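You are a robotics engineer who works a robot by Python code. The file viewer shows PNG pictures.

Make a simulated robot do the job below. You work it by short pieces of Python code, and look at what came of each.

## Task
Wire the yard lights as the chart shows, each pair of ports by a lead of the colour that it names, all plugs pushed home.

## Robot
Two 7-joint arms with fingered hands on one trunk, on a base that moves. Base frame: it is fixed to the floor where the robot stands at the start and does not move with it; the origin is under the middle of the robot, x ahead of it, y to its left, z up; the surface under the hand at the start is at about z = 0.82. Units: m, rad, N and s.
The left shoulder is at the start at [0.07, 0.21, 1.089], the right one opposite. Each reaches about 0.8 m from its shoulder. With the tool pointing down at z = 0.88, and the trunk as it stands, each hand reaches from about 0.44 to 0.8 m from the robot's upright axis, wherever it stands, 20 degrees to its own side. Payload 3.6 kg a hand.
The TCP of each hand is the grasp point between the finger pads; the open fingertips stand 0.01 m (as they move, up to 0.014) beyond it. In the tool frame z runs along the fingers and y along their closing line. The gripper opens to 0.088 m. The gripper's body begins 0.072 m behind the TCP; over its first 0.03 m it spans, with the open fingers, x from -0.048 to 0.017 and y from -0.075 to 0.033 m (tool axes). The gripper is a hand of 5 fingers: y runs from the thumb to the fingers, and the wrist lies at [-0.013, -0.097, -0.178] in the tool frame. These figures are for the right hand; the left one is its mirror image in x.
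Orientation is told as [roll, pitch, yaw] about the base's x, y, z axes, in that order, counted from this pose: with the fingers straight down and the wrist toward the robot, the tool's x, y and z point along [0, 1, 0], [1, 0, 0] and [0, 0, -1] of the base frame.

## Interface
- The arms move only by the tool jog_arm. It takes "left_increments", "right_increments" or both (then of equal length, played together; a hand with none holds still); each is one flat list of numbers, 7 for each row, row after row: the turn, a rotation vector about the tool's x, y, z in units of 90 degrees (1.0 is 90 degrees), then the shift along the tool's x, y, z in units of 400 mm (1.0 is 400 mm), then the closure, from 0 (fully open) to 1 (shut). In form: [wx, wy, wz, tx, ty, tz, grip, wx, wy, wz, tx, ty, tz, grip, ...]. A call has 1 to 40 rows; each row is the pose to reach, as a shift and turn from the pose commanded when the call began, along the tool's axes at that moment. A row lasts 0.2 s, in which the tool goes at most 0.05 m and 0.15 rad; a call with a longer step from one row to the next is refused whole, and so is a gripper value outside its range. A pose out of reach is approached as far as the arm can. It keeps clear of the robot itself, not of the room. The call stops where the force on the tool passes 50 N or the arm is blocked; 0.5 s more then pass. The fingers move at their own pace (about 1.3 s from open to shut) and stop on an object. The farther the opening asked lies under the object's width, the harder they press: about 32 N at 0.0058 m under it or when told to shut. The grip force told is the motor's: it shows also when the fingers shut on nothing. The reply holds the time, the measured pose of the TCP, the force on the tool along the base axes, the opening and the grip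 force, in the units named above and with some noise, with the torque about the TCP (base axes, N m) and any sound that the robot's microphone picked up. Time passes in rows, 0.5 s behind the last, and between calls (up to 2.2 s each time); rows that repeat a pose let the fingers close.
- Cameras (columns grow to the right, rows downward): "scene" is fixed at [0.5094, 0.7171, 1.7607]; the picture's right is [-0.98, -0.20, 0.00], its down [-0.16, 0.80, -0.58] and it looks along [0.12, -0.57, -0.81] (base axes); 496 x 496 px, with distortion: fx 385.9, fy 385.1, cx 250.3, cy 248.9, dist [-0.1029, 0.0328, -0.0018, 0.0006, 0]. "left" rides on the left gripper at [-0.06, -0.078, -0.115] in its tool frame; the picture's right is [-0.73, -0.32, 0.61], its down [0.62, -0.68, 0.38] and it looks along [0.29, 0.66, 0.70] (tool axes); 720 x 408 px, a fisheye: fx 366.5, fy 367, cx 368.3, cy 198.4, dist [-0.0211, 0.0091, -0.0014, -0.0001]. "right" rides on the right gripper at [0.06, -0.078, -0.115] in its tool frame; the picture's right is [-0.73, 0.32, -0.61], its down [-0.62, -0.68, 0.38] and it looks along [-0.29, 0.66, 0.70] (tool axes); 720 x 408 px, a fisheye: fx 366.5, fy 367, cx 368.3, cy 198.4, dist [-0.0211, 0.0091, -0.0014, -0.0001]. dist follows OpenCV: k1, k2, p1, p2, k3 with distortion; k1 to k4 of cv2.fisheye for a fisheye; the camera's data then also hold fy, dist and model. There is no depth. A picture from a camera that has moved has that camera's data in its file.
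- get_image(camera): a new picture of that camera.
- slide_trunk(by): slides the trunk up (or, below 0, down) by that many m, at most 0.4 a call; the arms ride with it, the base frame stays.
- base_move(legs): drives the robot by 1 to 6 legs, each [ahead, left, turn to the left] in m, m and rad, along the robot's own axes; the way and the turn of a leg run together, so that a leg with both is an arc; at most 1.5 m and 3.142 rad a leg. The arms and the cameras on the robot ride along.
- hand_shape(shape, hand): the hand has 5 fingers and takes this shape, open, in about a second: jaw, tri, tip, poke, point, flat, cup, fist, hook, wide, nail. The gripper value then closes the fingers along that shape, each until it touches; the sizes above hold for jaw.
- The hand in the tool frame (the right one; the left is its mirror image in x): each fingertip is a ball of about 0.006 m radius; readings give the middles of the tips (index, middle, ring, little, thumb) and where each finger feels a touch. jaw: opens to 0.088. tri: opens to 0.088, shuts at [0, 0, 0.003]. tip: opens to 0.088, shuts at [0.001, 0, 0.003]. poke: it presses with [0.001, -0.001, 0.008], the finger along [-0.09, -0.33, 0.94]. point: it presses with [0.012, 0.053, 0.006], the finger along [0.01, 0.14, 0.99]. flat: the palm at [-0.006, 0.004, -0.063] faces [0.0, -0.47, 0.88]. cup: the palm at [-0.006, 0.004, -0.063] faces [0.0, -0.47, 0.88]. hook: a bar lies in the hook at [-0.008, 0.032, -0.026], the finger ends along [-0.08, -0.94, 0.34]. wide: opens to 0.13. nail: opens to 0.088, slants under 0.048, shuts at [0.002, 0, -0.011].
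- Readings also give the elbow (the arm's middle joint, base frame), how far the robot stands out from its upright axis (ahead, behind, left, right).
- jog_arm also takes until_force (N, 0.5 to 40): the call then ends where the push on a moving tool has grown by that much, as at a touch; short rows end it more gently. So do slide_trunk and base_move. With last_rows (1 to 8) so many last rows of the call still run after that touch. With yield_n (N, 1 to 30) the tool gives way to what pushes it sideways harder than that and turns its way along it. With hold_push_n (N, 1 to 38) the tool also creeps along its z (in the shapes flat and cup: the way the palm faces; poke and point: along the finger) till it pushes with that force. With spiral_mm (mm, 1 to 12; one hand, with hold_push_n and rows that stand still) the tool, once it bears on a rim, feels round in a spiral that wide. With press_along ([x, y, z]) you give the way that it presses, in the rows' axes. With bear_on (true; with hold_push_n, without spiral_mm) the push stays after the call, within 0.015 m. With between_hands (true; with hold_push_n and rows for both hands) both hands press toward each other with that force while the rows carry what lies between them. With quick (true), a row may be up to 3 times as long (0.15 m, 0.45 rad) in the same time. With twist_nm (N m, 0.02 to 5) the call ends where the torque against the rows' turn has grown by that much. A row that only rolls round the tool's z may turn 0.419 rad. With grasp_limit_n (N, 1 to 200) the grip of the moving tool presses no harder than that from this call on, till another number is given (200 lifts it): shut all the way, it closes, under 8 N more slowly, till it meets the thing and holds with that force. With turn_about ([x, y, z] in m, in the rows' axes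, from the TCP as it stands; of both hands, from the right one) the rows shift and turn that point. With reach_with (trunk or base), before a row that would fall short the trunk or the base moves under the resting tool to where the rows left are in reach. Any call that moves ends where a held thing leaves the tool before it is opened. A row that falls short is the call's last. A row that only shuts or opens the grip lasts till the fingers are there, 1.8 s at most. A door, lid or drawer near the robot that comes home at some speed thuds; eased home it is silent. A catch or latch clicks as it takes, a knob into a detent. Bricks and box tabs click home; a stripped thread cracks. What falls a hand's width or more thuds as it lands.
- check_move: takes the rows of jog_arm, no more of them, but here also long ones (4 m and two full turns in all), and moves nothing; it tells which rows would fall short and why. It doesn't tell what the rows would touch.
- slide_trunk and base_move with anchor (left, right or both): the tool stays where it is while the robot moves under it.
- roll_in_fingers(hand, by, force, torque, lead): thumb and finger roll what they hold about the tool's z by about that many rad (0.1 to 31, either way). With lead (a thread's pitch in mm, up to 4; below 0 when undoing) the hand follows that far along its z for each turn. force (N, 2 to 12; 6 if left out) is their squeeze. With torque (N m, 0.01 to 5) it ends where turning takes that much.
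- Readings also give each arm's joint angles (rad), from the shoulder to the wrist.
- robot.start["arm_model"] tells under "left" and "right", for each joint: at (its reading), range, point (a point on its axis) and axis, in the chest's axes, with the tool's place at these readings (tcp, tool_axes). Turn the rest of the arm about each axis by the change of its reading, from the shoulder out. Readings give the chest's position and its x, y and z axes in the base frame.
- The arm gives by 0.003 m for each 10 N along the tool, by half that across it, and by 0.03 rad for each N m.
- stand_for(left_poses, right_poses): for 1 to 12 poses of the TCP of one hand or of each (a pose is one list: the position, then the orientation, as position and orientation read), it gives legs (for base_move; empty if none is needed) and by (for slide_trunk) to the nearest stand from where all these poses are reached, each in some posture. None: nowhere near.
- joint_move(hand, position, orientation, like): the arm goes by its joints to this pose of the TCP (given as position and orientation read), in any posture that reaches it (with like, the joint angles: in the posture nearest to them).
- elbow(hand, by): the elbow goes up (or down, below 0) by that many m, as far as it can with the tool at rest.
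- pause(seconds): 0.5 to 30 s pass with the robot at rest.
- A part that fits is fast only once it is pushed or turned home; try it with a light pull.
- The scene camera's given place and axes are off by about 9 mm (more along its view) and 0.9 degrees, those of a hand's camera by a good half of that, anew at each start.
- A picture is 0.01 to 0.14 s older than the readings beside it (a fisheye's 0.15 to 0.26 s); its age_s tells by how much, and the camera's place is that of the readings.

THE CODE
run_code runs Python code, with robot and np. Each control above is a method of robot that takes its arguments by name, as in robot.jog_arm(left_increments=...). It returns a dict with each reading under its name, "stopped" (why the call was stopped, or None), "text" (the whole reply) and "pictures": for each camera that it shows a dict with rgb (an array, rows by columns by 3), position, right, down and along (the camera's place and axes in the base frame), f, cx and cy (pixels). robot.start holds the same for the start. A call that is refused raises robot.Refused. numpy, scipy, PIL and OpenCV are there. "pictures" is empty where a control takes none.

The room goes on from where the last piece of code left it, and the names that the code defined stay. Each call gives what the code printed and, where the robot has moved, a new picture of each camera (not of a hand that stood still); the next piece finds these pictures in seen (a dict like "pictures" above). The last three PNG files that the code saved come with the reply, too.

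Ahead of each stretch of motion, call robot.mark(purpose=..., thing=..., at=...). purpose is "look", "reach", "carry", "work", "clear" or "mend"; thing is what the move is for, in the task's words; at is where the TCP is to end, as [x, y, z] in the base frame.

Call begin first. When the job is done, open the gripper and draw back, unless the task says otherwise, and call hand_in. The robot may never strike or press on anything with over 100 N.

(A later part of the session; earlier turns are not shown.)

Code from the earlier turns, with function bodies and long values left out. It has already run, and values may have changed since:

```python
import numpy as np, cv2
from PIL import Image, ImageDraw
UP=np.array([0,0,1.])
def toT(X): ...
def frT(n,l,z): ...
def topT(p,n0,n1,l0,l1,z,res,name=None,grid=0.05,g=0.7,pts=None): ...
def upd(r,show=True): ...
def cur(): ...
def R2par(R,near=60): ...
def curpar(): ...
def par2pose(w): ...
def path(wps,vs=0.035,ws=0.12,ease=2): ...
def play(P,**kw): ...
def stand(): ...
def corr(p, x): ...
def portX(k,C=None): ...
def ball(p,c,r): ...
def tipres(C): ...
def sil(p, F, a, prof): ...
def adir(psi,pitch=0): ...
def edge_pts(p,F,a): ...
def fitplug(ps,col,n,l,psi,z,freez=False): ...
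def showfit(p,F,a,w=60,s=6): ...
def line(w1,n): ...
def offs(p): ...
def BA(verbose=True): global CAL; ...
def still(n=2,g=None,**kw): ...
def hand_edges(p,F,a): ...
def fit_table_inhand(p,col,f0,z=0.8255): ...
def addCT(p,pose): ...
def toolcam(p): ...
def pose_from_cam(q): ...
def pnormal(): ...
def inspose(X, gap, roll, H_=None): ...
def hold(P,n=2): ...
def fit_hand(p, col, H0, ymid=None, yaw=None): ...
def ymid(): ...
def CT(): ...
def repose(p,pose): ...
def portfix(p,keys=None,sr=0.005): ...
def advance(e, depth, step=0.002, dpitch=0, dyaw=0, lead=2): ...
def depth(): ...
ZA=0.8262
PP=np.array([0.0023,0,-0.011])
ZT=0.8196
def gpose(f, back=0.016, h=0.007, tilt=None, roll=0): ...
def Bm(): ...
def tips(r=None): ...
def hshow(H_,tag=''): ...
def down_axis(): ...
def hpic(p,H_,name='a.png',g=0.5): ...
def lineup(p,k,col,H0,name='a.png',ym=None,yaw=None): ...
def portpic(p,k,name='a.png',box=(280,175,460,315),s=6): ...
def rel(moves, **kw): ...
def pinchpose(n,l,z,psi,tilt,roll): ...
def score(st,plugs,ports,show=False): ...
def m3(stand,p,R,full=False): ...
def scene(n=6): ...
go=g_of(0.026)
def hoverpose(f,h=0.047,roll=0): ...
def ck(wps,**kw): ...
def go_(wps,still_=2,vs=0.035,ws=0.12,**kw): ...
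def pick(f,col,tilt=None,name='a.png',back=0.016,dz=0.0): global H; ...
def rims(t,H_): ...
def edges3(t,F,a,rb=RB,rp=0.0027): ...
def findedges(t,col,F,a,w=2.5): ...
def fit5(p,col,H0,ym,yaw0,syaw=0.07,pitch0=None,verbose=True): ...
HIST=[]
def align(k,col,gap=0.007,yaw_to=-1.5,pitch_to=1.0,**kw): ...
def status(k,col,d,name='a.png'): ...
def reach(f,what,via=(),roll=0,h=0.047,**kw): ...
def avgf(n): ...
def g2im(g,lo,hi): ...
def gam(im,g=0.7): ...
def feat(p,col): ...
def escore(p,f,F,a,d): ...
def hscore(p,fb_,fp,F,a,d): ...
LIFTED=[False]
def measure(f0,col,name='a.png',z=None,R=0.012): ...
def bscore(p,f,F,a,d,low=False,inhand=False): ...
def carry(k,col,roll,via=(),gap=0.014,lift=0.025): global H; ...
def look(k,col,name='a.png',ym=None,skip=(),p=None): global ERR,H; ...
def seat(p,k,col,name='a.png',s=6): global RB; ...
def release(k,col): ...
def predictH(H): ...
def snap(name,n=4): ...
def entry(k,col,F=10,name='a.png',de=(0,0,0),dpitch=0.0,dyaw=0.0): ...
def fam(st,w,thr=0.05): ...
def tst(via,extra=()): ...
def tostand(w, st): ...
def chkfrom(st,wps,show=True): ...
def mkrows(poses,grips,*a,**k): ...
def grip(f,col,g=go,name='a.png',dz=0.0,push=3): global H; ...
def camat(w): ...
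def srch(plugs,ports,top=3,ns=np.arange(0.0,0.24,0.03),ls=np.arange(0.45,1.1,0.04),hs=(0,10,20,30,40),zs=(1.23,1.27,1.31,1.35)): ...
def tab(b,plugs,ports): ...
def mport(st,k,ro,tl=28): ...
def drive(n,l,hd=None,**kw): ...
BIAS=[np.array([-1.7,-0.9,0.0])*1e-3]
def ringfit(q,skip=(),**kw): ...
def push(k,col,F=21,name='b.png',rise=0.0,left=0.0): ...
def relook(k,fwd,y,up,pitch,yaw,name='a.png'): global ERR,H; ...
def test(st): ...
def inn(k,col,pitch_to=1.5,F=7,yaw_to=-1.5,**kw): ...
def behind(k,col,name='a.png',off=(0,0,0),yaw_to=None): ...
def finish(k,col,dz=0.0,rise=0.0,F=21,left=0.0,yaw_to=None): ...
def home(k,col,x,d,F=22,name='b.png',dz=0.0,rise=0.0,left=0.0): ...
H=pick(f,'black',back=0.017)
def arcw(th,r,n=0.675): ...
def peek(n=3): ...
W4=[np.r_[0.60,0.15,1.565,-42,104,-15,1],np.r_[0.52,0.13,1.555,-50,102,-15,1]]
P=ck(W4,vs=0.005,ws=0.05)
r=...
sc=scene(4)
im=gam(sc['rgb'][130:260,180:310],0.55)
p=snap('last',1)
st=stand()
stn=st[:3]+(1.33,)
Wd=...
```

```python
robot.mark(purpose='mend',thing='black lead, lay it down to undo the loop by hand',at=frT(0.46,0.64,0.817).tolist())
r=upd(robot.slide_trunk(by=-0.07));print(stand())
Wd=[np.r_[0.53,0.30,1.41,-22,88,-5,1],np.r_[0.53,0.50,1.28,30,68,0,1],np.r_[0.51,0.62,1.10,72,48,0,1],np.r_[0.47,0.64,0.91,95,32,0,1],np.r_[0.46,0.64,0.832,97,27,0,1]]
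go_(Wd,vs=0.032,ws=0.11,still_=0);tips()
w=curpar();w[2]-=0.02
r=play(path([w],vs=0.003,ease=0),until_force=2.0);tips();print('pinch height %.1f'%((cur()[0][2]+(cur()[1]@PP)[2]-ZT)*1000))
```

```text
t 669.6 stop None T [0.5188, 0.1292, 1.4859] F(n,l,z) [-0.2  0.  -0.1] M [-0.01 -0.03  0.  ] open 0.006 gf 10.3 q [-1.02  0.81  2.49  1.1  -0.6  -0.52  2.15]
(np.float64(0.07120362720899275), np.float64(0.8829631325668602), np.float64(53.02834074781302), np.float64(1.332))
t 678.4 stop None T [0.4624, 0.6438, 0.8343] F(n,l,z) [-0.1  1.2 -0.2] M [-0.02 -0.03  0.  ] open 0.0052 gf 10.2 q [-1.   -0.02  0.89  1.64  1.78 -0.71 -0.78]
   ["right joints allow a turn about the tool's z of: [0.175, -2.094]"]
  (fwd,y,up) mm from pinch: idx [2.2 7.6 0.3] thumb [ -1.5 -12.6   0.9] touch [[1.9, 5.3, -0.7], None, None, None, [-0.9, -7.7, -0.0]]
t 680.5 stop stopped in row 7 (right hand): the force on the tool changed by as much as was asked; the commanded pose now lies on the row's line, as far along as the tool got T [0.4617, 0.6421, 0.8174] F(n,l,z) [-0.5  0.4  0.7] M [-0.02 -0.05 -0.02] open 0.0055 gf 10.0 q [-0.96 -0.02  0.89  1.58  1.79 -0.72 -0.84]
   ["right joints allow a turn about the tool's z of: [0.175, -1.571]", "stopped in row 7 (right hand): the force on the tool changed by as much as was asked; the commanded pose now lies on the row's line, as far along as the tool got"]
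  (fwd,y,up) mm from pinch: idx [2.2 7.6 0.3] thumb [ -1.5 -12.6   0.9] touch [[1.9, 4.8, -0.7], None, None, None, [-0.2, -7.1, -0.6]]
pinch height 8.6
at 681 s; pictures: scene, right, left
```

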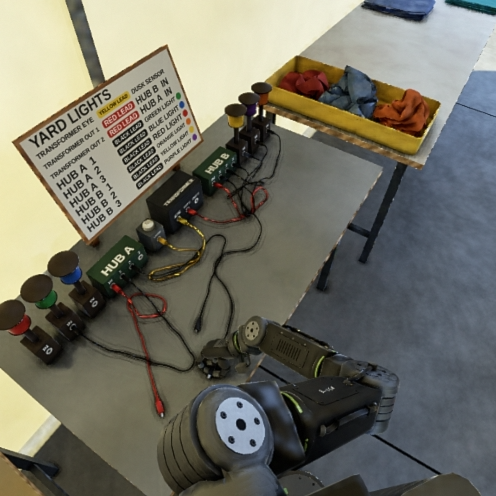

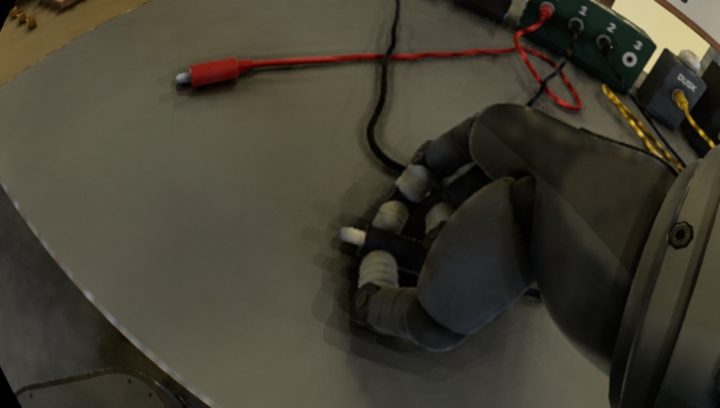

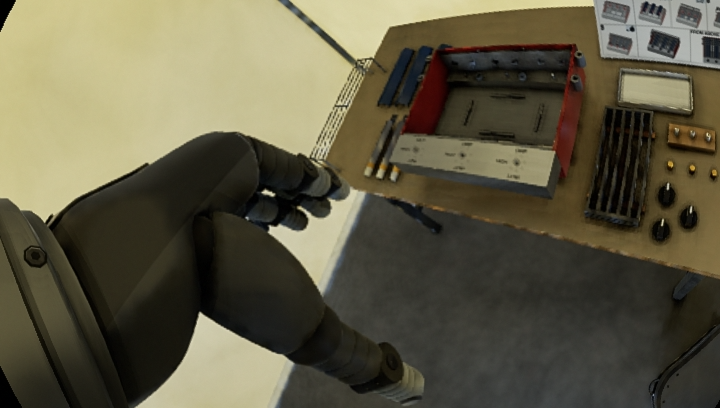

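```python
sc=scene(24)
im=gam(sc['rgb'][160:250,205:295],0.55)
Image.fromarray(im).resize((1080,1080),Image.BICUBIC).save('b.png')
topT(sc,0.5,0.85,-0.15,0.35,0.826,0.0005,'c.png',g=0.55)
topT(sc,0.36,0.87,-0.3,0.94,ZA-0.003,0.001,'a.png')
```

```text
at 681 s; pictures: b.png, c.png, a.png
```

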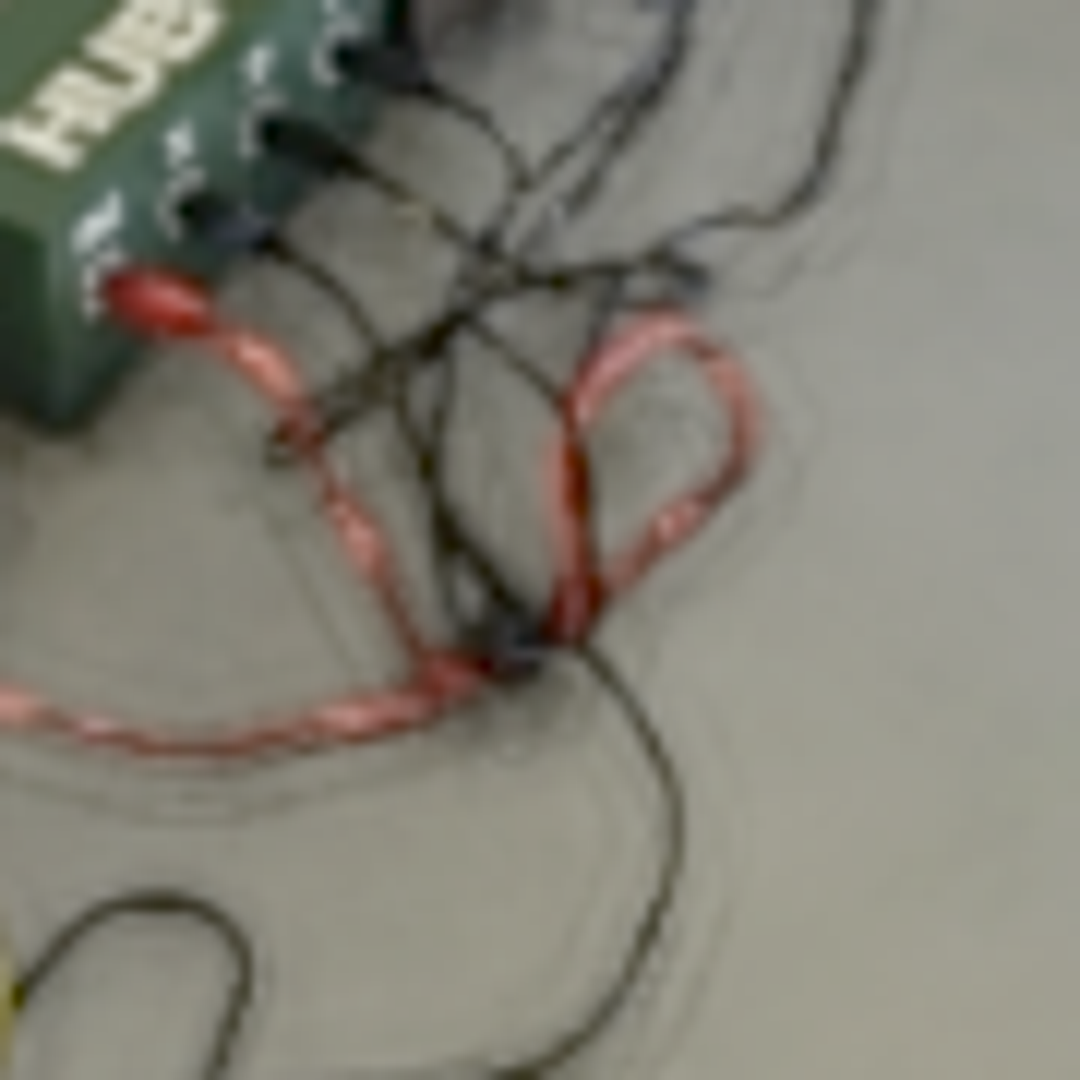

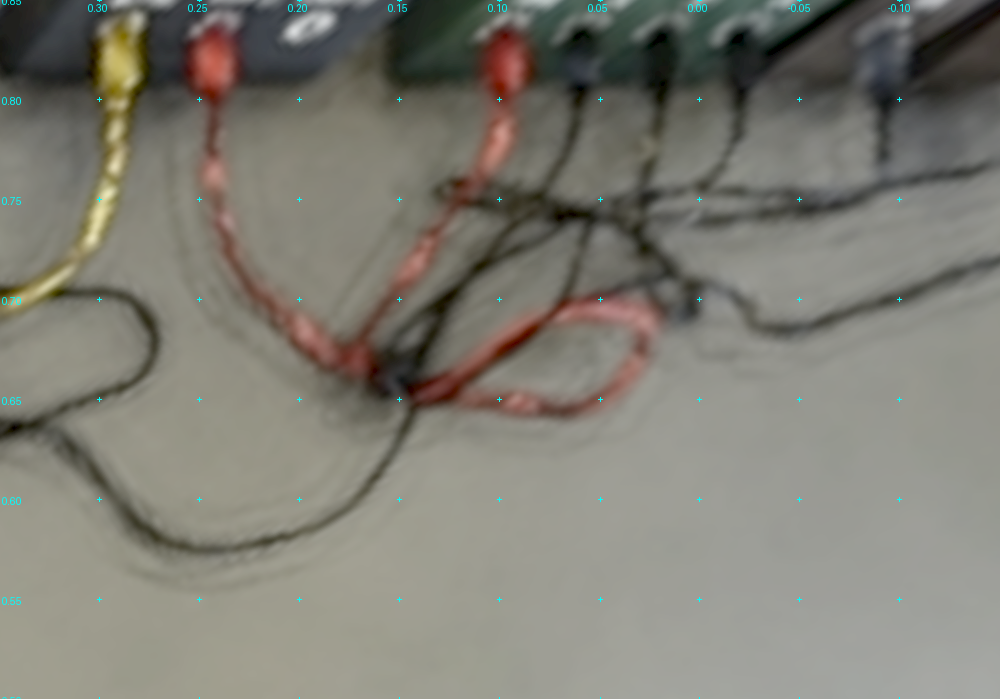

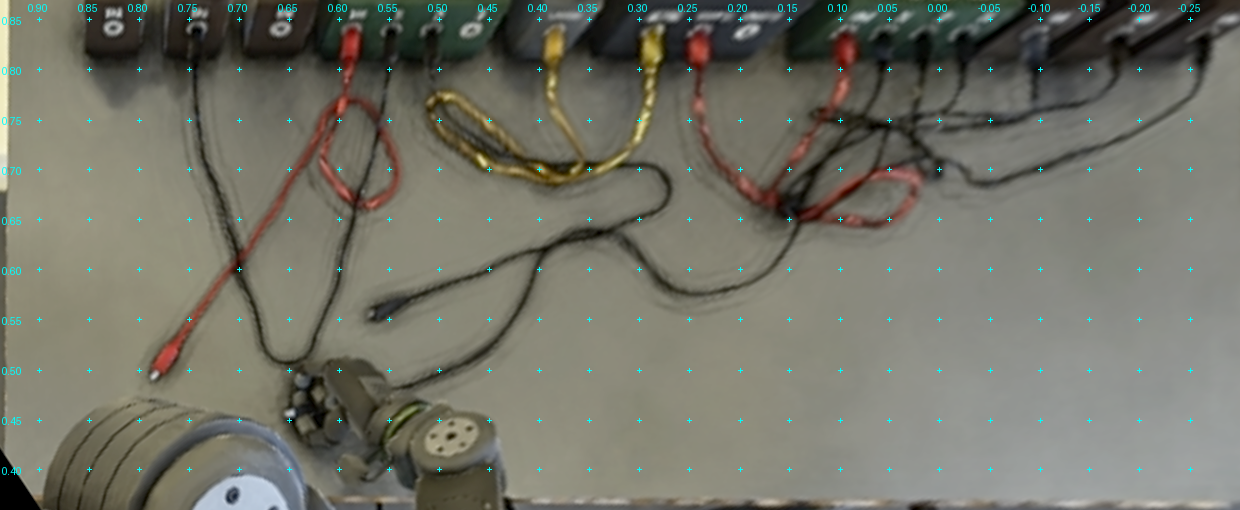

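```python
robot.mark(purpose='clear',thing='black lead plug, laid down',at=(cur()[0]+0.045*UP).tolist())
TILT=33
f0=np.array([0.558,0.562,112.])
c=curpar()
W=[np.r_[c[:6],go],np.r_[c[0],c[1]-0.003,c[2]+0.02,c[3:6],go],np.r_[0.51,0.58,0.875,105,31,0,go],hoverpose(f0)]
print(ck(W+[gpose(f0,h=0.0105,back=0.017)]) is not None)
r=rel([(0,0,0,go),(0,0,0,go)])
reach(f0,'black lead plug from HUB A 2 (for the blue light)',via=[w[:6] for w in W[1:3]])
f=measure(f0,'black')
```

```text
True
t 682.4 stop None T [0.4606, 0.643, 0.8182] F(n,l,z) [-0.5 -0.5  1.2] M [-0.08 -0.02  0.03] open 0.026 gf 0.0 q [-0.96 -0.02  0.89  1.58  1.79 -0.72 -0.84]
   ["right joints allow a turn about the tool's z of: [0.175, -1.571]"]
t 684.5 stop None T [0.5682, 0.515, 0.8562] F(n,l,z) [ 0.7 -0.1 -0.9] M [-0.    0.01  0.01] open 0.026 gf 0.0 q [-0.7   0.71  1.03  0.38  2.02 -1.42 -1.33]
   ["right joints allow a turn about the tool's z of: [2.618, 0.0]"]
plug [0.5554, 0.5678, 113.388, 0.8262] score 0.67
at 685 s; pictures: scene, right, a.png
```

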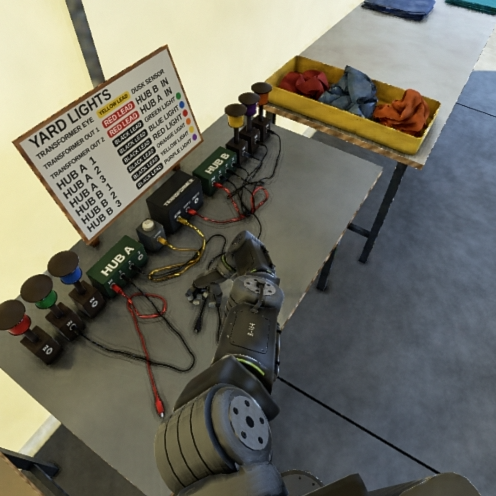

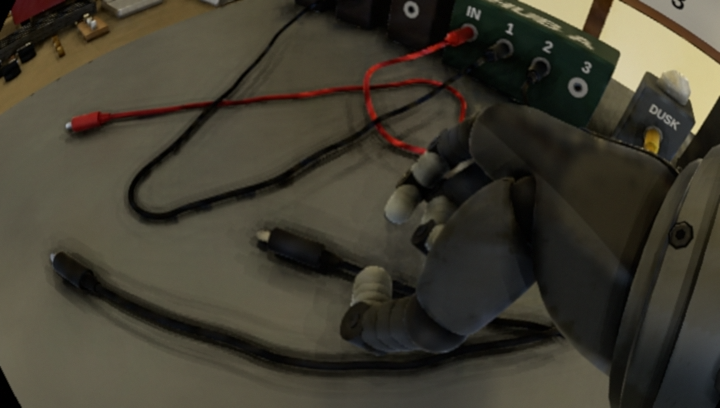

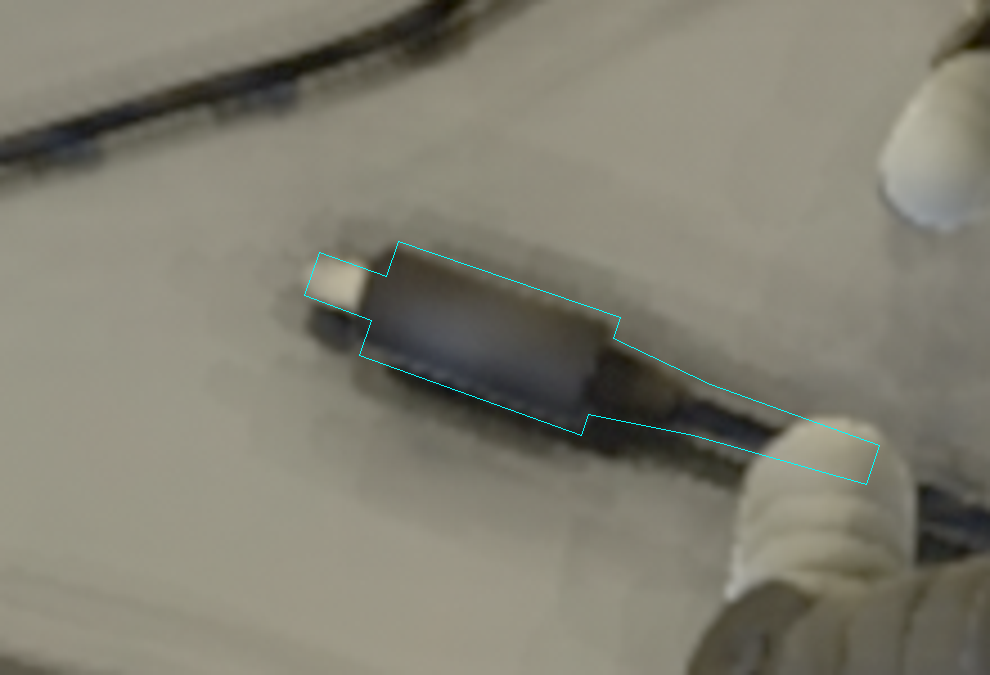

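```python
st=stand();print(st)
for z in (1.332,1.31,1.29):
    for tl in (30,32,33):
        TILT=tl
        m,q=m3(st[:3]+(z,),*par2pose(gpose(f,h=0.006,back=0.017)),full=True)
        print(z,tl,round(m,2),q.round(2))
for z in (1.31,1.33,1.35,1.37): print(z,[round(mport(st[:3]+(z,),'blue',-8,tl),2) for tl in (27,29)],round(mport(st[:3]+(z,),'red',-3,26),2))
```

```text
(np.float64(0.0710611919080143), np.float64(0.8847294032666781), np.float64(53.02834074781302), np.float64(1.3318))
1.332 30 0.29 [-0.81  1.05 -0.69  0.69 -2.35 -1.12 -1.84]
1.332 32 0.2 [-0.71  1.04 -0.86  0.6  -2.28 -1.2  -1.81]
1.332 33 0.15 [-0.61  1.05 -1.09  0.55 -2.13 -1.26 -1.8 ]
1.31 30 0.28 [-0.85  0.54  0.86  0.85  2.16 -1.13 -1.2 ]
1.31 32 0.27 [-0.88  0.6   0.73  0.79  2.34 -1.13 -1.26]
1.31 33 0.27 [-0.89  0.64  0.67  0.75  2.43 -1.14 -1.29]
1.29 30 0.25 [-0.9   0.51  0.93  0.96  2.1  -1.14 -1.12]
1.29 32 0.24 [-0.89  0.53  0.91  0.91  2.14 -1.17 -1.14]
1.29 33 0.24 [-0.91  0.56  0.85  0.88  2.23 -1.17 -1.17]
1.31 [np.float64(0.51), np.float64(0.5)] 0.08
1.33 [np.float64(0.53), np.float64(0.52)] 0.14
1.35 [np.float64(0.45), np.float64(0.47)] 0.24
1.37 [np.float64(0.31), np.float64(0.33)] 0.17
at 685 s; pictures: none, as the robot has not moved
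```

```python
TILT=32;LIM=8;LIFTED[0]=False
r=upd(robot.slide_trunk(by=-0.018))
H=pick(f,'black',back=0.017)
```

```text
t 685.6 stop None T [0.5683, 0.5144, 0.8374] F(n,l,z) [-0.1 -0.4  0.5] M [-0.06 -0.01 -0.01] open 0.026 gf 0.0 q [-0.71  0.71  0.97  0.38  2.08 -1.41 -1.33]
t 687.1 stop None T [0.563, 0.5548, 0.8186] F(n,l,z) [ 0.2 -0.9  0.8] M [ 0.02 -0.02  0.03] open 0.026 gf 0.1 q [-0.77  0.54  0.96  0.76  2.04 -1.24 -1.2 ]
   ["right joints allow a turn about the tool's z of: [2.793, -0.175]"]
t 689.9 stop None T [0.5626, 0.5554, 0.8158] F(n,l,z) [-0.8  0.7  1.4] M [-0.02  0.02 -0.02] open 0.0083 gf 3.7 q [-0.76  0.55  0.96  0.74  2.04 -1.24 -1.21]
   ["right joints allow a turn about the tool's z of: [2.793, -0.175]"]
  (fwd,y,up) mm from pinch: idx [0.1 8.8 0.8] thumb [ -0.7 -13.4  -0.1] touch [[0.6, 6.0, -1.7], None, None, None, [-0.1, -8.8, -0.3]]
  pinch height 6.7
on table front (fwd,y,up) [17.2 -0.2 -0.2] at tips [ 0.  -1.2 -0.1] pitch -0.0 yaw 3.3 score 0.61
at 690 s; pictures: scene, right, left, a.png
```

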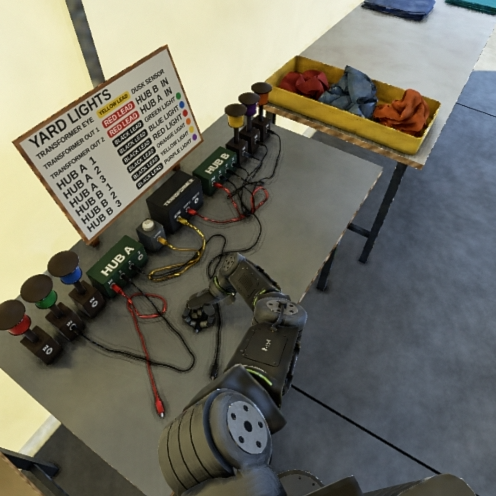

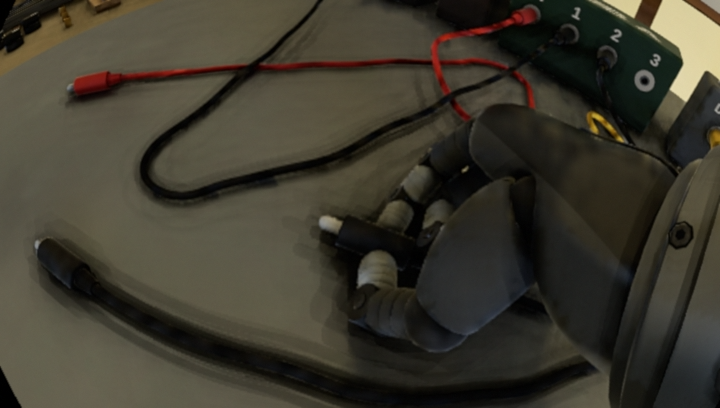

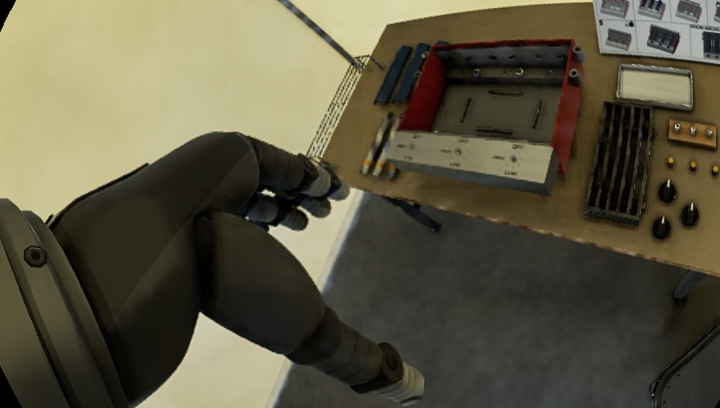

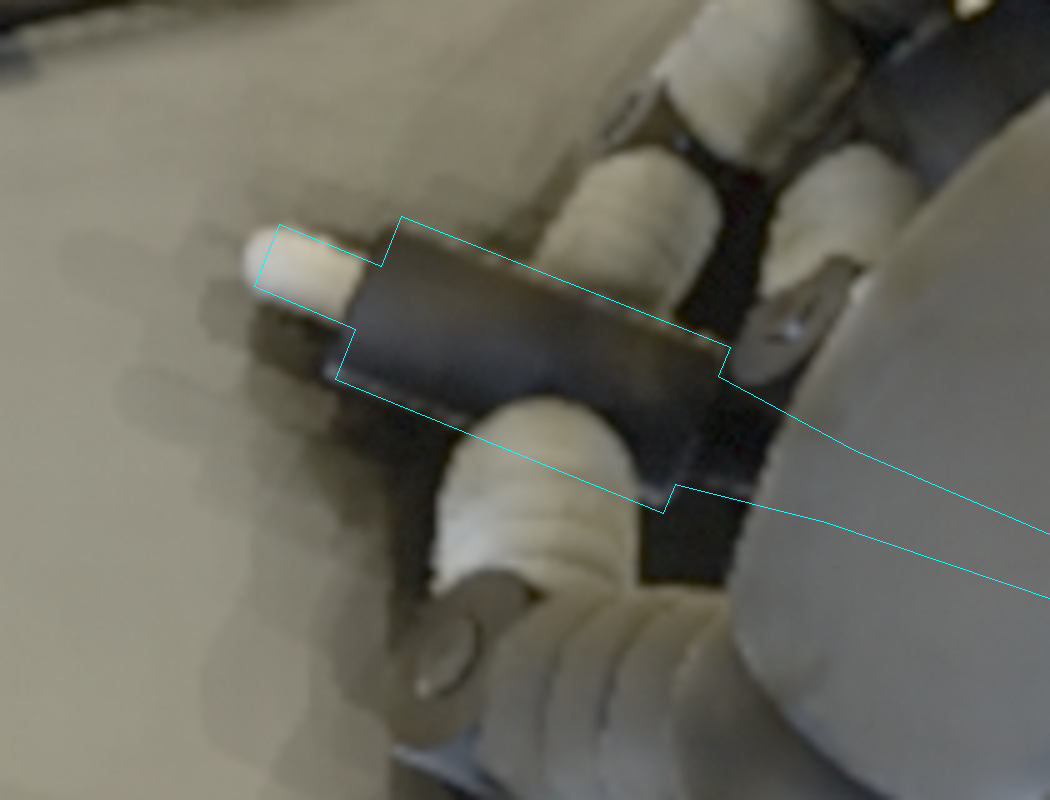

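```python
BIAS[0]=np.zeros(3)
r=rel([(0,0,0,1.0)]*1);tips()
ERR=carry('blue','black',-8,via=[(0.60,0.60,0.885,75,31,-2),(0.68,0.65,0.885,25,30,-6)])
```

```text
t 690.2 stop None T [0.5626, 0.5554, 0.8158] F(n,l,z) [-0.1 -0.3  0.8] M [-0.01 -0.03 -0.03] open 0.0083 gf 3.9 q [-0.76  0.55  0.96  0.74  2.04 -1.24 -1.21]
   ["right joints allow a turn about the tool's z of: [2.793, -0.175]"]
  (fwd,y,up) mm from pinch: idx [0.1 8.8 0.8] thumb [ -0.7 -13.4  -0.1] touch [[1.1, 5.5, -1.9], None, None, None, [-0.1, -9.1, 0.0]]
t 696.4 stop None T [0.7769, 0.6652, 0.856] F(n,l,z) [-0.6  0.6  0. ] M [-0.   -0.02  0.  ] open 0.0083 gf 3.4 q [ 0.22  0.19  1.08  1.28 -0.92 -1.05  1.8 ]
   ["right joints allow a turn about the tool's z of: [2.793, -6.283]"]
  (fwd,y,up) mm from pinch: idx [0.1 8.8 0.8] thumb [ -1.3 -13.6   0.4] touch [[0.9, 4.0, -0.0], None, None, None, [-0.2, -9.1, 1.1]]
  fit5 fwd 16.9 y -2.8 up 3.6 pitch 9.4(1.0) yaw -7.3(0.7) dr -0.37 dl 0.15 cost 20 edges 0.72
  ringfit shift (n,l,z) mm [-0.7 -0.5  0.2] {'blue': 0.97}
  port - tip (n,l,z) mm [14.1 -4.3 -6.5] axis yaw 6.9 pitch 5.1 hand [-1.1 29.2 -8. ]
at 698 s; pictures: scene, right, a.png
```

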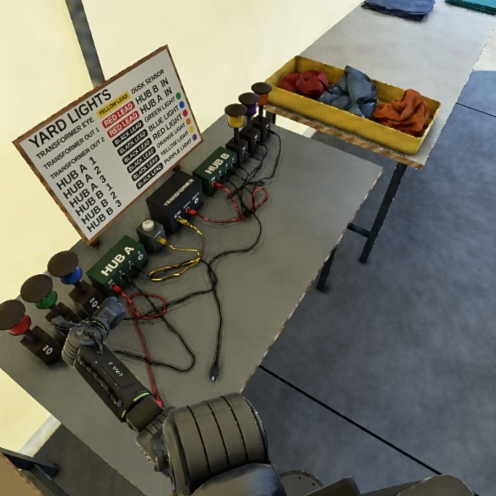

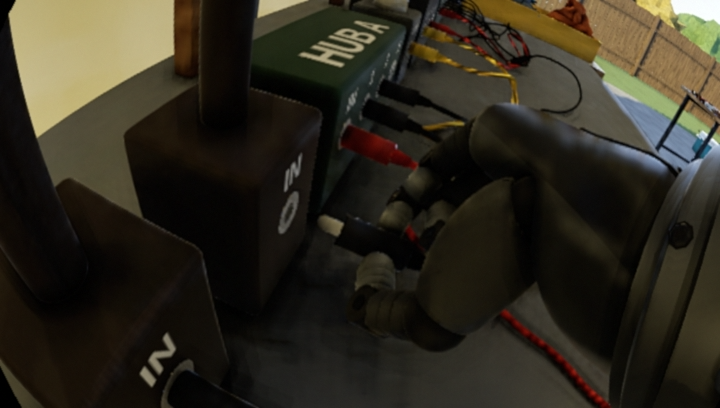

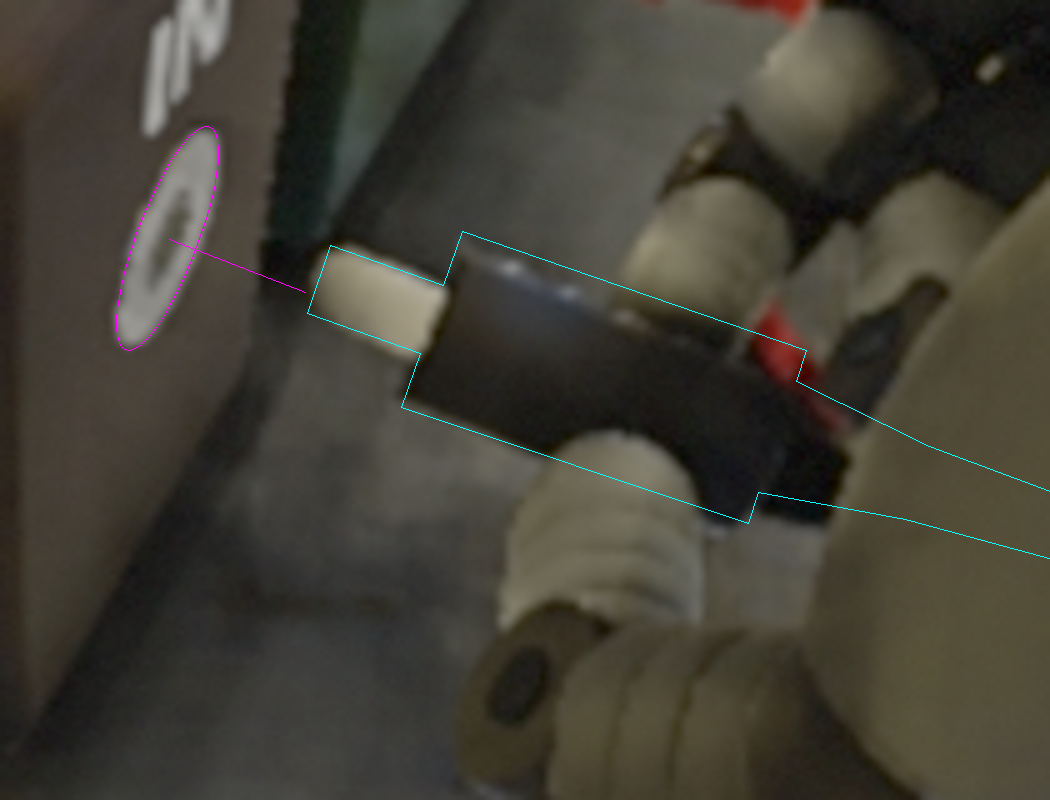

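```python
for k,col,p,(pp,RR_) in HIST:
    if k in ('orange','yellow','purple','green','blue','red'):
        c=toT(pp+RR_@np.array([0.06,-0.078,-0.115]));print(k,(toT(pp)-toT(portX(k))).round(3),np.round(R2par(RR_,0),1),'cam rel port',(c-toT(portX(k))).round(3))
sc=scene(8)
im=gam(sc['rgb'][235:395,0:160],0.55)
Image.fromarray(im).resize((1040,1040),Image.BICUBIC).save('b.png')
```

```text
orange [-0.038 -0.006 -0.01 ] [-4.  32.3 -8.3] cam rel port [-0.042  0.09   0.107]
orange [-0.031 -0.004 -0.013] [-3.6 29.9 -8.7] cam rel port [-0.03   0.093  0.103]
orange [-0.031 -0.004 -0.013] [-3.6 29.9 -8.7] cam rel port [-0.03   0.093  0.103]
yellow [-0.034 -0.001 -0.009] [-4.6 30.1 -5. ] cam rel port [-0.033  0.088  0.114]
yellow [-0.029 -0.003 -0.008] [-5.7 24.7 -5.2] cam rel port [-0.014  0.085  0.114]
purple [-0.034 -0.004 -0.011] [-5.5 29.5 -8.3] cam rel port [-0.029  0.091  0.106]
purple [-0.034 -0.003 -0.007] [-3.3 27.9 -8.6] cam rel port [-0.029  0.093  0.11 ]
green [-0.038 -0.002 -0.011] [-3.5 30.9 -7.8] cam rel port [-0.039  0.093  0.107]
green [-0.03  -0.002 -0.008] [-6.3 31.8 -7.8] cam rel port [-0.029  0.093  0.109]
green [-0.03  -0.002 -0.008] [-6.3 31.8 -7.8] cam rel port [-0.029  0.093  0.109]
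blue [-0.036 -0.003 -0.01 ] [-1.1 29.2 -8. ] cam rel port [-0.038  0.092  0.108]
at 698 s; pictures: b.png
```

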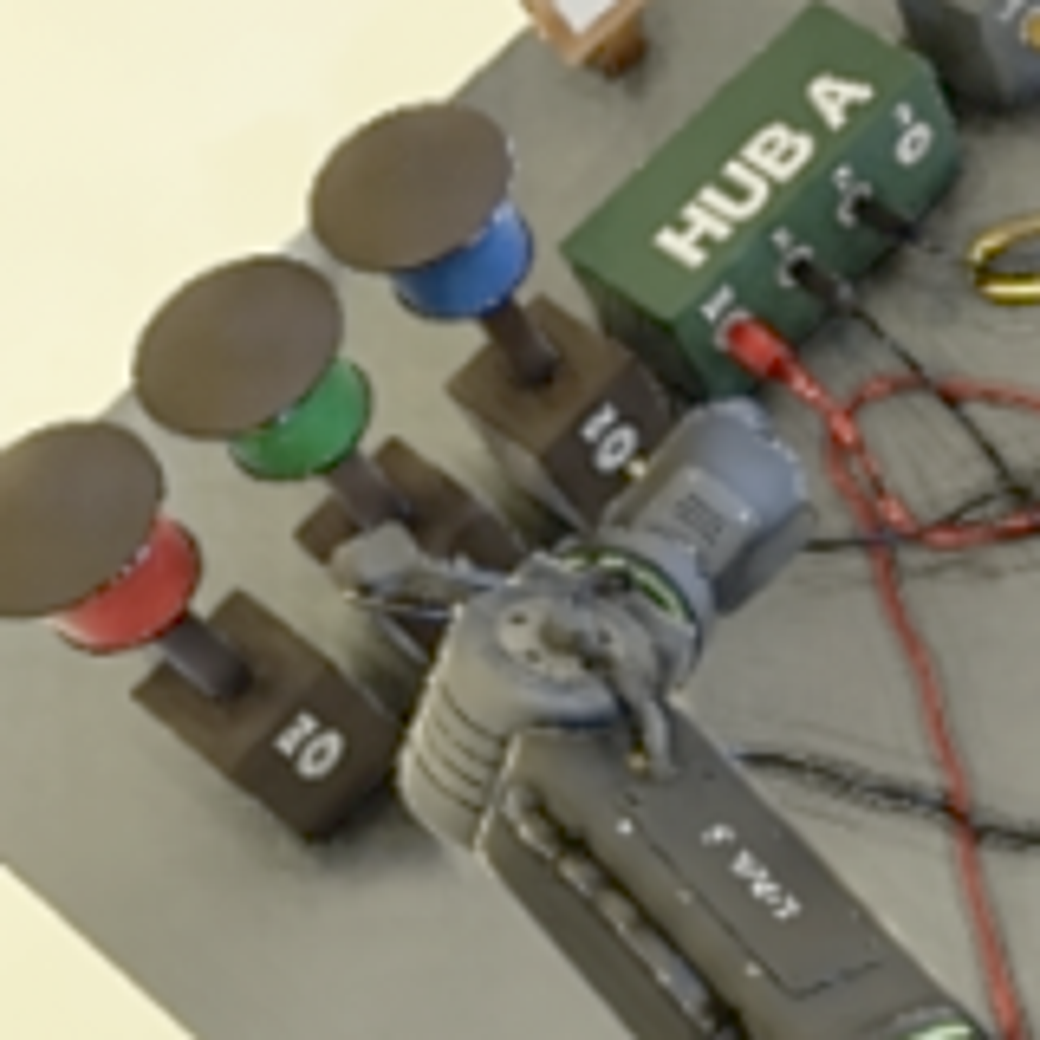

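```python
r=upd(robot.jog_arm(right_increments=[0,0,0,0,0,0,1.0]*2,grasp_limit_n=9));tips()
ERR=look('blue','black')
e,yw,pt=align('blue','black',pitch_to=max(1.5,ERR[2]-1.2),yaw_to=max(-1.5,ERR[1]-4.5))
pp,RR_=cur();print((toT(pp+RR_@np.array([0.06,-0.078,-0.115]))-toT(portX('blue'))).round(3))
```

```text
t 698.5 stop None T [0.7769, 0.6652, 0.856] F(n,l,z) [-0.1  0.8 -0.5] M [-0.02 -0.02  0.01] open 0.0083 gf 3.7 q [ 0.22  0.19  1.08  1.28 -0.92 -1.05  1.8 ]
   ["right joints allow a turn about the tool's z of: [2.793, -6.283]"]
  (fwd,y,up) mm from pinch: idx [0.1 8.8 0.8] thumb [ -0.8 -13.6   0.8] touch [[0.1, 4.4, 0.1], None, None, None, [0.4, -9.3, -0.1]]
  fit5 fwd 16.6 y -2.7 up 3.2 pitch 5.3(2.2) yaw -4.9(1.5) dr -0.33 dl 0.14 cost 26 edges 0.73
  ringfit shift (n,l,z) mm [-0.7 -0.5  0.2] {'blue': 0.97}
  port - tip (n,l,z) mm [14.4 -2.9 -4.4] axis yaw 4.0 pitch 1.4 hand [-1.1 29.2 -8. ]
t 700.0 stop None T [0.7837, 0.6631, 0.8515] F(n,l,z) [ 0.5 -0.2 -0.6] M [0.01 0.01 0.  ] open 0.0082 gf 4.2 q [ 0.27  0.23  1.08  1.18 -0.99 -1.08  1.9 ]
   ["right joints allow a turn about the tool's z of: [2.443, -6.283]"]
  (fwd,y,up) mm from pinch: idx [0.1 8.8 0.8] thumb [ -0.8 -13.6   0.8] touch [[-0.5, 4.1, -0.4], None, None, None, [-0.5, -8.7, 0.3]]
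  fit5 fwd 17.1 y -2.4 up 0.3 pitch 11.7(0.8) yaw -7.2(0.6) dr -0.92 dl -0.37 cost 15 edges 0.88
  ringfit shift (n,l,z) mm [-1.2  0.8 -0.7] {'blue': 0.93, 'A3': 0.79}
  port - tip (n,l,z) mm [ 7.2 -1.1  1.2] axis yaw 2.7 pitch 7.2 hand [-5.5 29.  -8. ]
[-0.024  0.09   0.103]
at 703 s; pictures: scene, right, a.png
```

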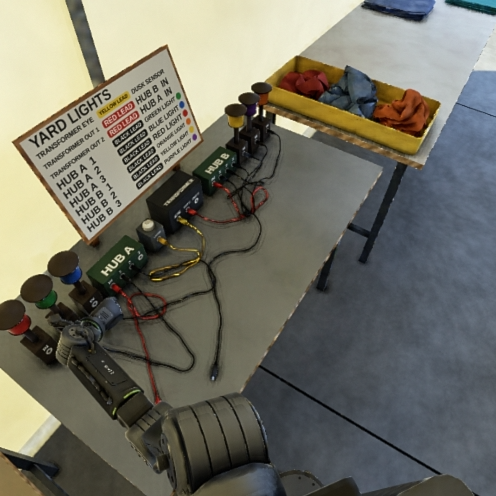

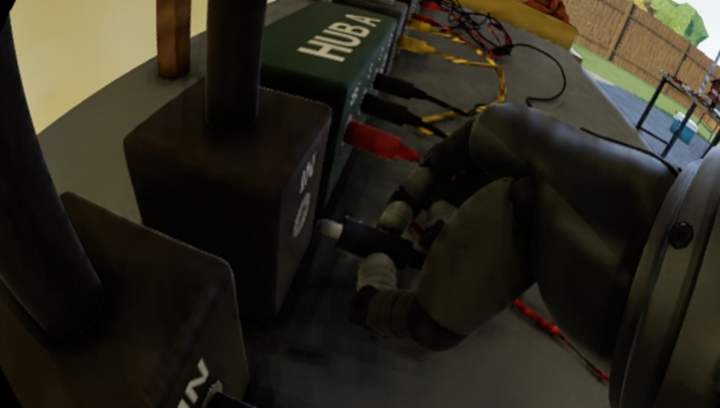

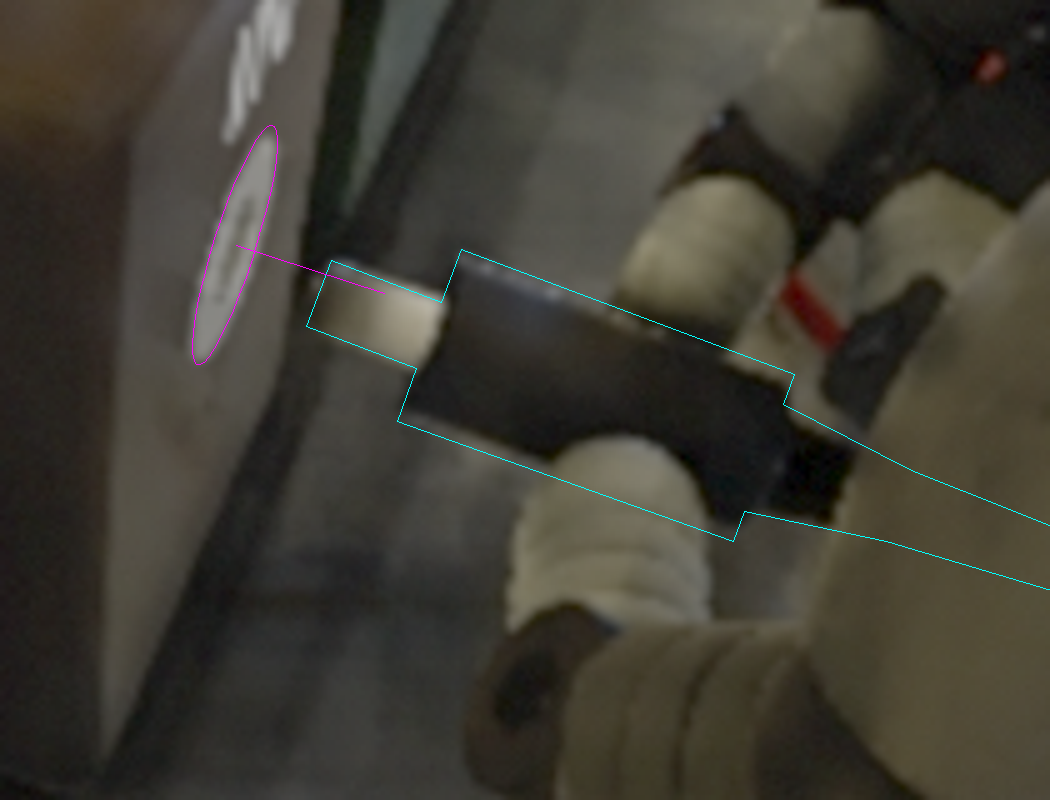

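```python
d=entry('blue','black',F=5.5,name='b.png',de=(0,-0.0003,-0.0004),dpitch=-1.0)
x,d=seat(snap('last',4),'blue','black','a.png')
```

```text
t 705.9 stop stopped in row 9 (right hand): the force on the tool changed by as much as was asked; the commanded pose now lies on the row's line, as far along as the tool got T [0.797, 0.6646, 0.8531] F(n,l,z) [-2.9 -0.7  0.7] M [ 0.03 -0.02  0.01] open 0.0071 gf 9.4 q [ 0.31  0.28  1.07  1.1  -1.   -1.09  1.91]
   ["right joints allow a turn about the tool's z of: [1.745, -6.283]", "stopped in row 9 (right hand): the force on the tool changed by as much as was asked; the commanded pose now lies on the row's line, as far along as the tool got"]
  (fwd,y,up) mm from pinch: idx [ 2.5  8.4 -0.2] thumb [ -1.9 -12.4   0. ] touch [[3.4, 4.8, 0.6], None, None, None, [-0.4, -7.7, -0.0]]
  hand says pin 6.0 mm in
  ringfit shift (n,l,z) mm [-0.6 -0.5  0.4] {'blue': 0.16}
  seat blue gap 5.0 mm, off 1.3 mm, angle -0.5 deg, score 0.36
  pinch - port (n,l,z) mm [-19.7  -2.3  -1.6]
at 706 s; pictures: scene, right, b.png, a.png
```

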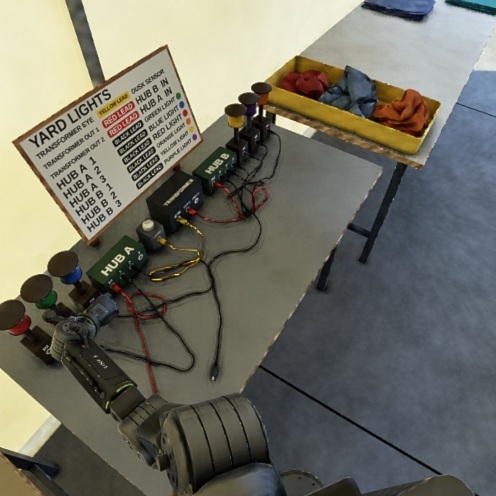

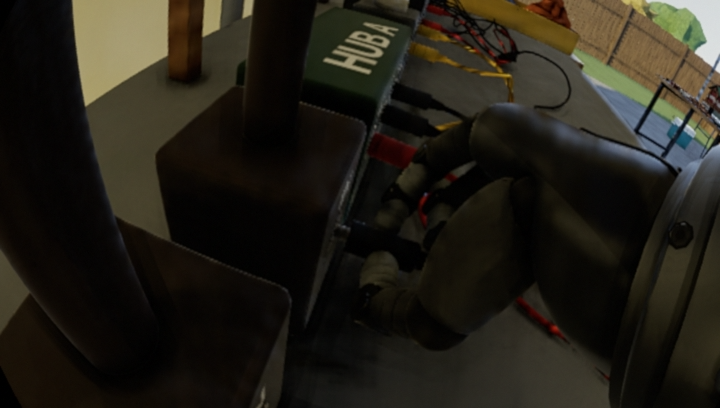

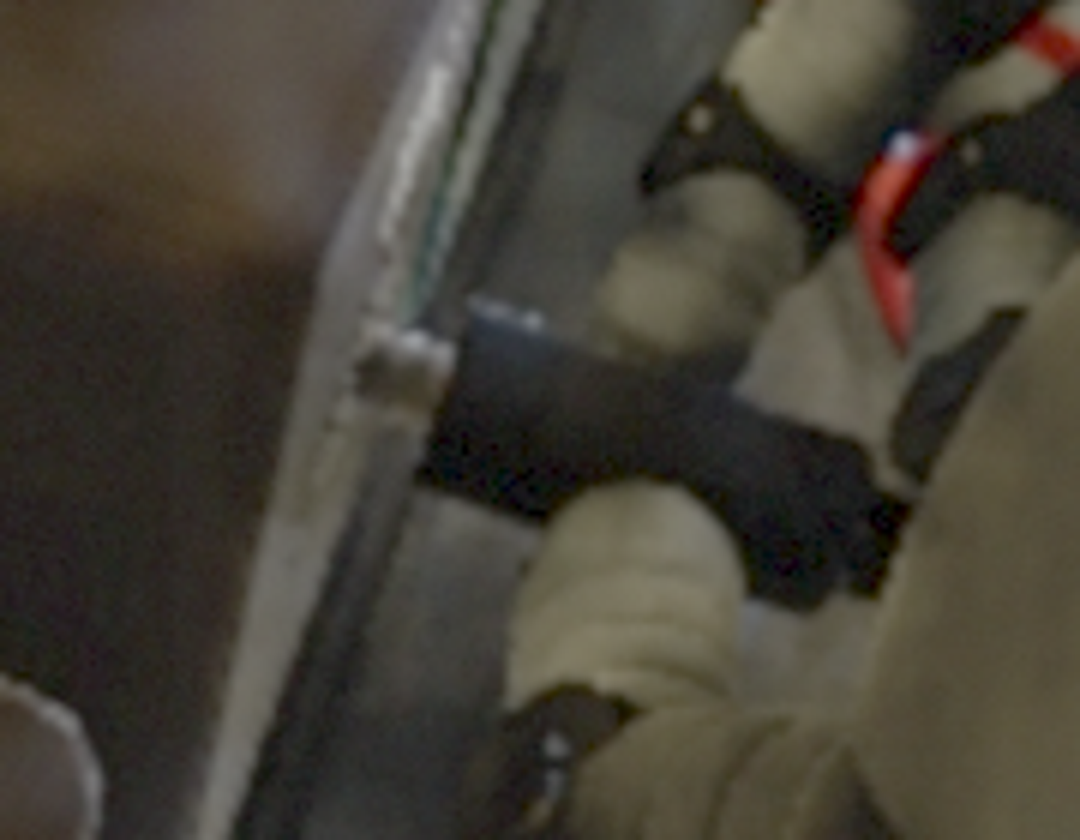

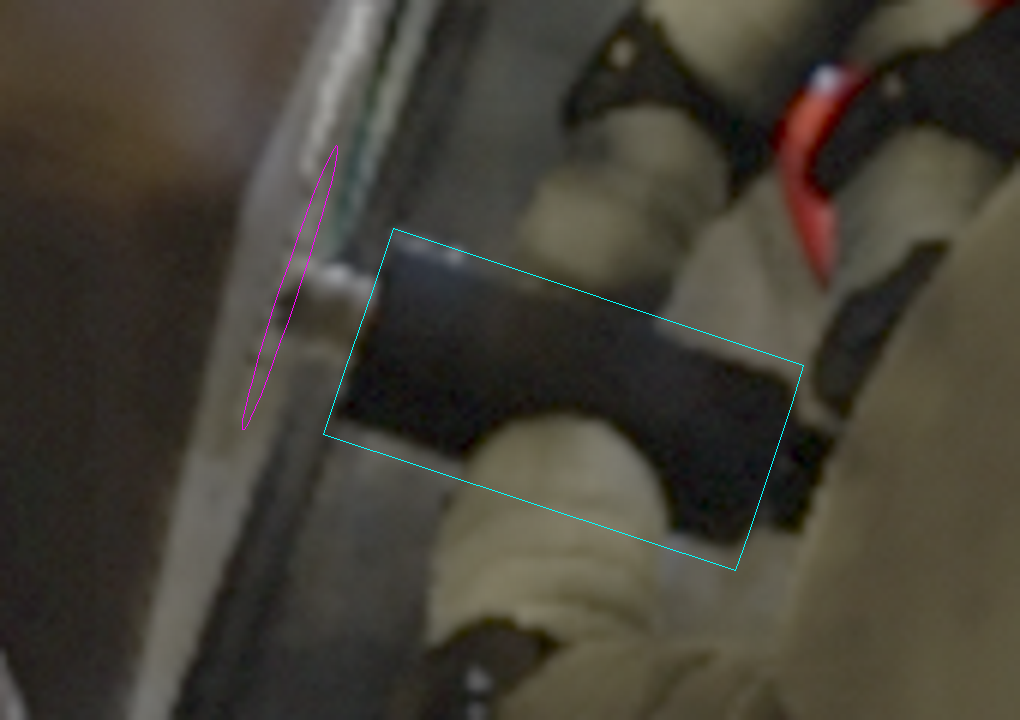

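```python
BIAS[0]=np.array([-0.0008,-0.0002,0.0])
x,d=finish('blue','black',dz=0.0012,rise=0.0003,left=0.0002,F=23)
```

```text
t 707.7 stop None T [0.7786, 0.6641, 0.8553] F(n,l,z) [-0.   0.3  0.3] M [0.02 0.01 0.  ] open 0.0227 gf 0.2 q [ 0.27  0.21  1.09  1.22 -0.98 -1.11  1.86]
   ["right joints allow a turn about the tool's z of: [2.443, -6.283]"]
  ringfit shift (n,l,z) mm [-1.9  0.1 -0.9] {'A3': 0.85}
  seat blue gap 5.4 mm, off 1.8 mm, angle -2.2 deg, score 0.44
  pinch - port (n,l,z) mm [-40.2  -2.3  -0.7]
t 708.9 stop None T [0.7785, 0.6667, 0.8559] F(n,l,z) [-1.2  0.5  1.3] M [-0.01 -0.01  0.02] open 0.0019 gf 5.3 q [ 0.27  0.21  1.08  1.22 -0.98 -1.11  1.86]
   ["right joints allow a turn about the tool's z of: [2.618, -6.283]"]
  (fwd,y,up) mm from pinch: idx [ 1.7  5.4 -0.2] thumb [ -1.2 -10.2   0.2] touch [[1.0, 1.4, -5.8], None, None, None, [4.2, -6.1, -4.6]]
t 710.9 stop stopped in row 8 (right hand): the force on the tool changed by as much as was asked; the commanded pose now lies on the row's line, as far along as the tool got T [0.783, 0.6659, 0.8573] F(n,l,z) [-8.7 -2.7  2. ] M [ 0.02 -0.09  0.03] open 0.0018 gf 11.0 q [ 0.29  0.23  1.08  1.18 -1.   -1.11  1.88]
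   ["right joints allow a turn about the tool's z of: [2.269, -6.283]", 'heard: snap', "stopped in row 8 (right hand): the force on the tool changed by as much as was asked; the commanded pose now lies on the row's line, as far along as the tool got"]
  (fwd,y,up) mm from pinch: idx [1.8 5.1 0.1] thumb [ -0.8 -10.5   0.3] touch [[3.1, 2.0, -4.6], None, None, None, [1.7, -5.8, -5.1]]
  snap heard: True
t 711.8 stop None T [0.7818, 0.6665, 0.8562] F(n,l,z) [ 2.8 -2.2  1.7] M [ 0.02  0.02 -0.06] open 0.0007 gf 10.6 q [ 0.28  0.22  1.08  1.21 -1.   -1.11  1.87]
   ["right joints allow a turn about the tool's z of: [2.443, -6.283]"]
  ringfit shift (n,l,z) mm [-0.5 -0.3  0.1] {'blue': 0.51}
  seat blue gap 0.8 mm, off 0.6 mm, angle -5.5 deg, score 0.48
  pinch - port (n,l,z) mm [-35.6  -0.3   1.2]
t 714.5 stop None T [0.767, 0.6651, 0.8908] F(n,l,z) [0.2 0.1 0.5] M [-0.02  0.    0.  ] open 0.0265 gf 0.1 q [ 0.26  0.16  1.1   1.4  -0.95 -1.18  1.74]
   ["right joints allow a turn about the tool's z of: [3.142, -6.283]"]
at 715 s; pictures: scene, right, a.png, c.png
```

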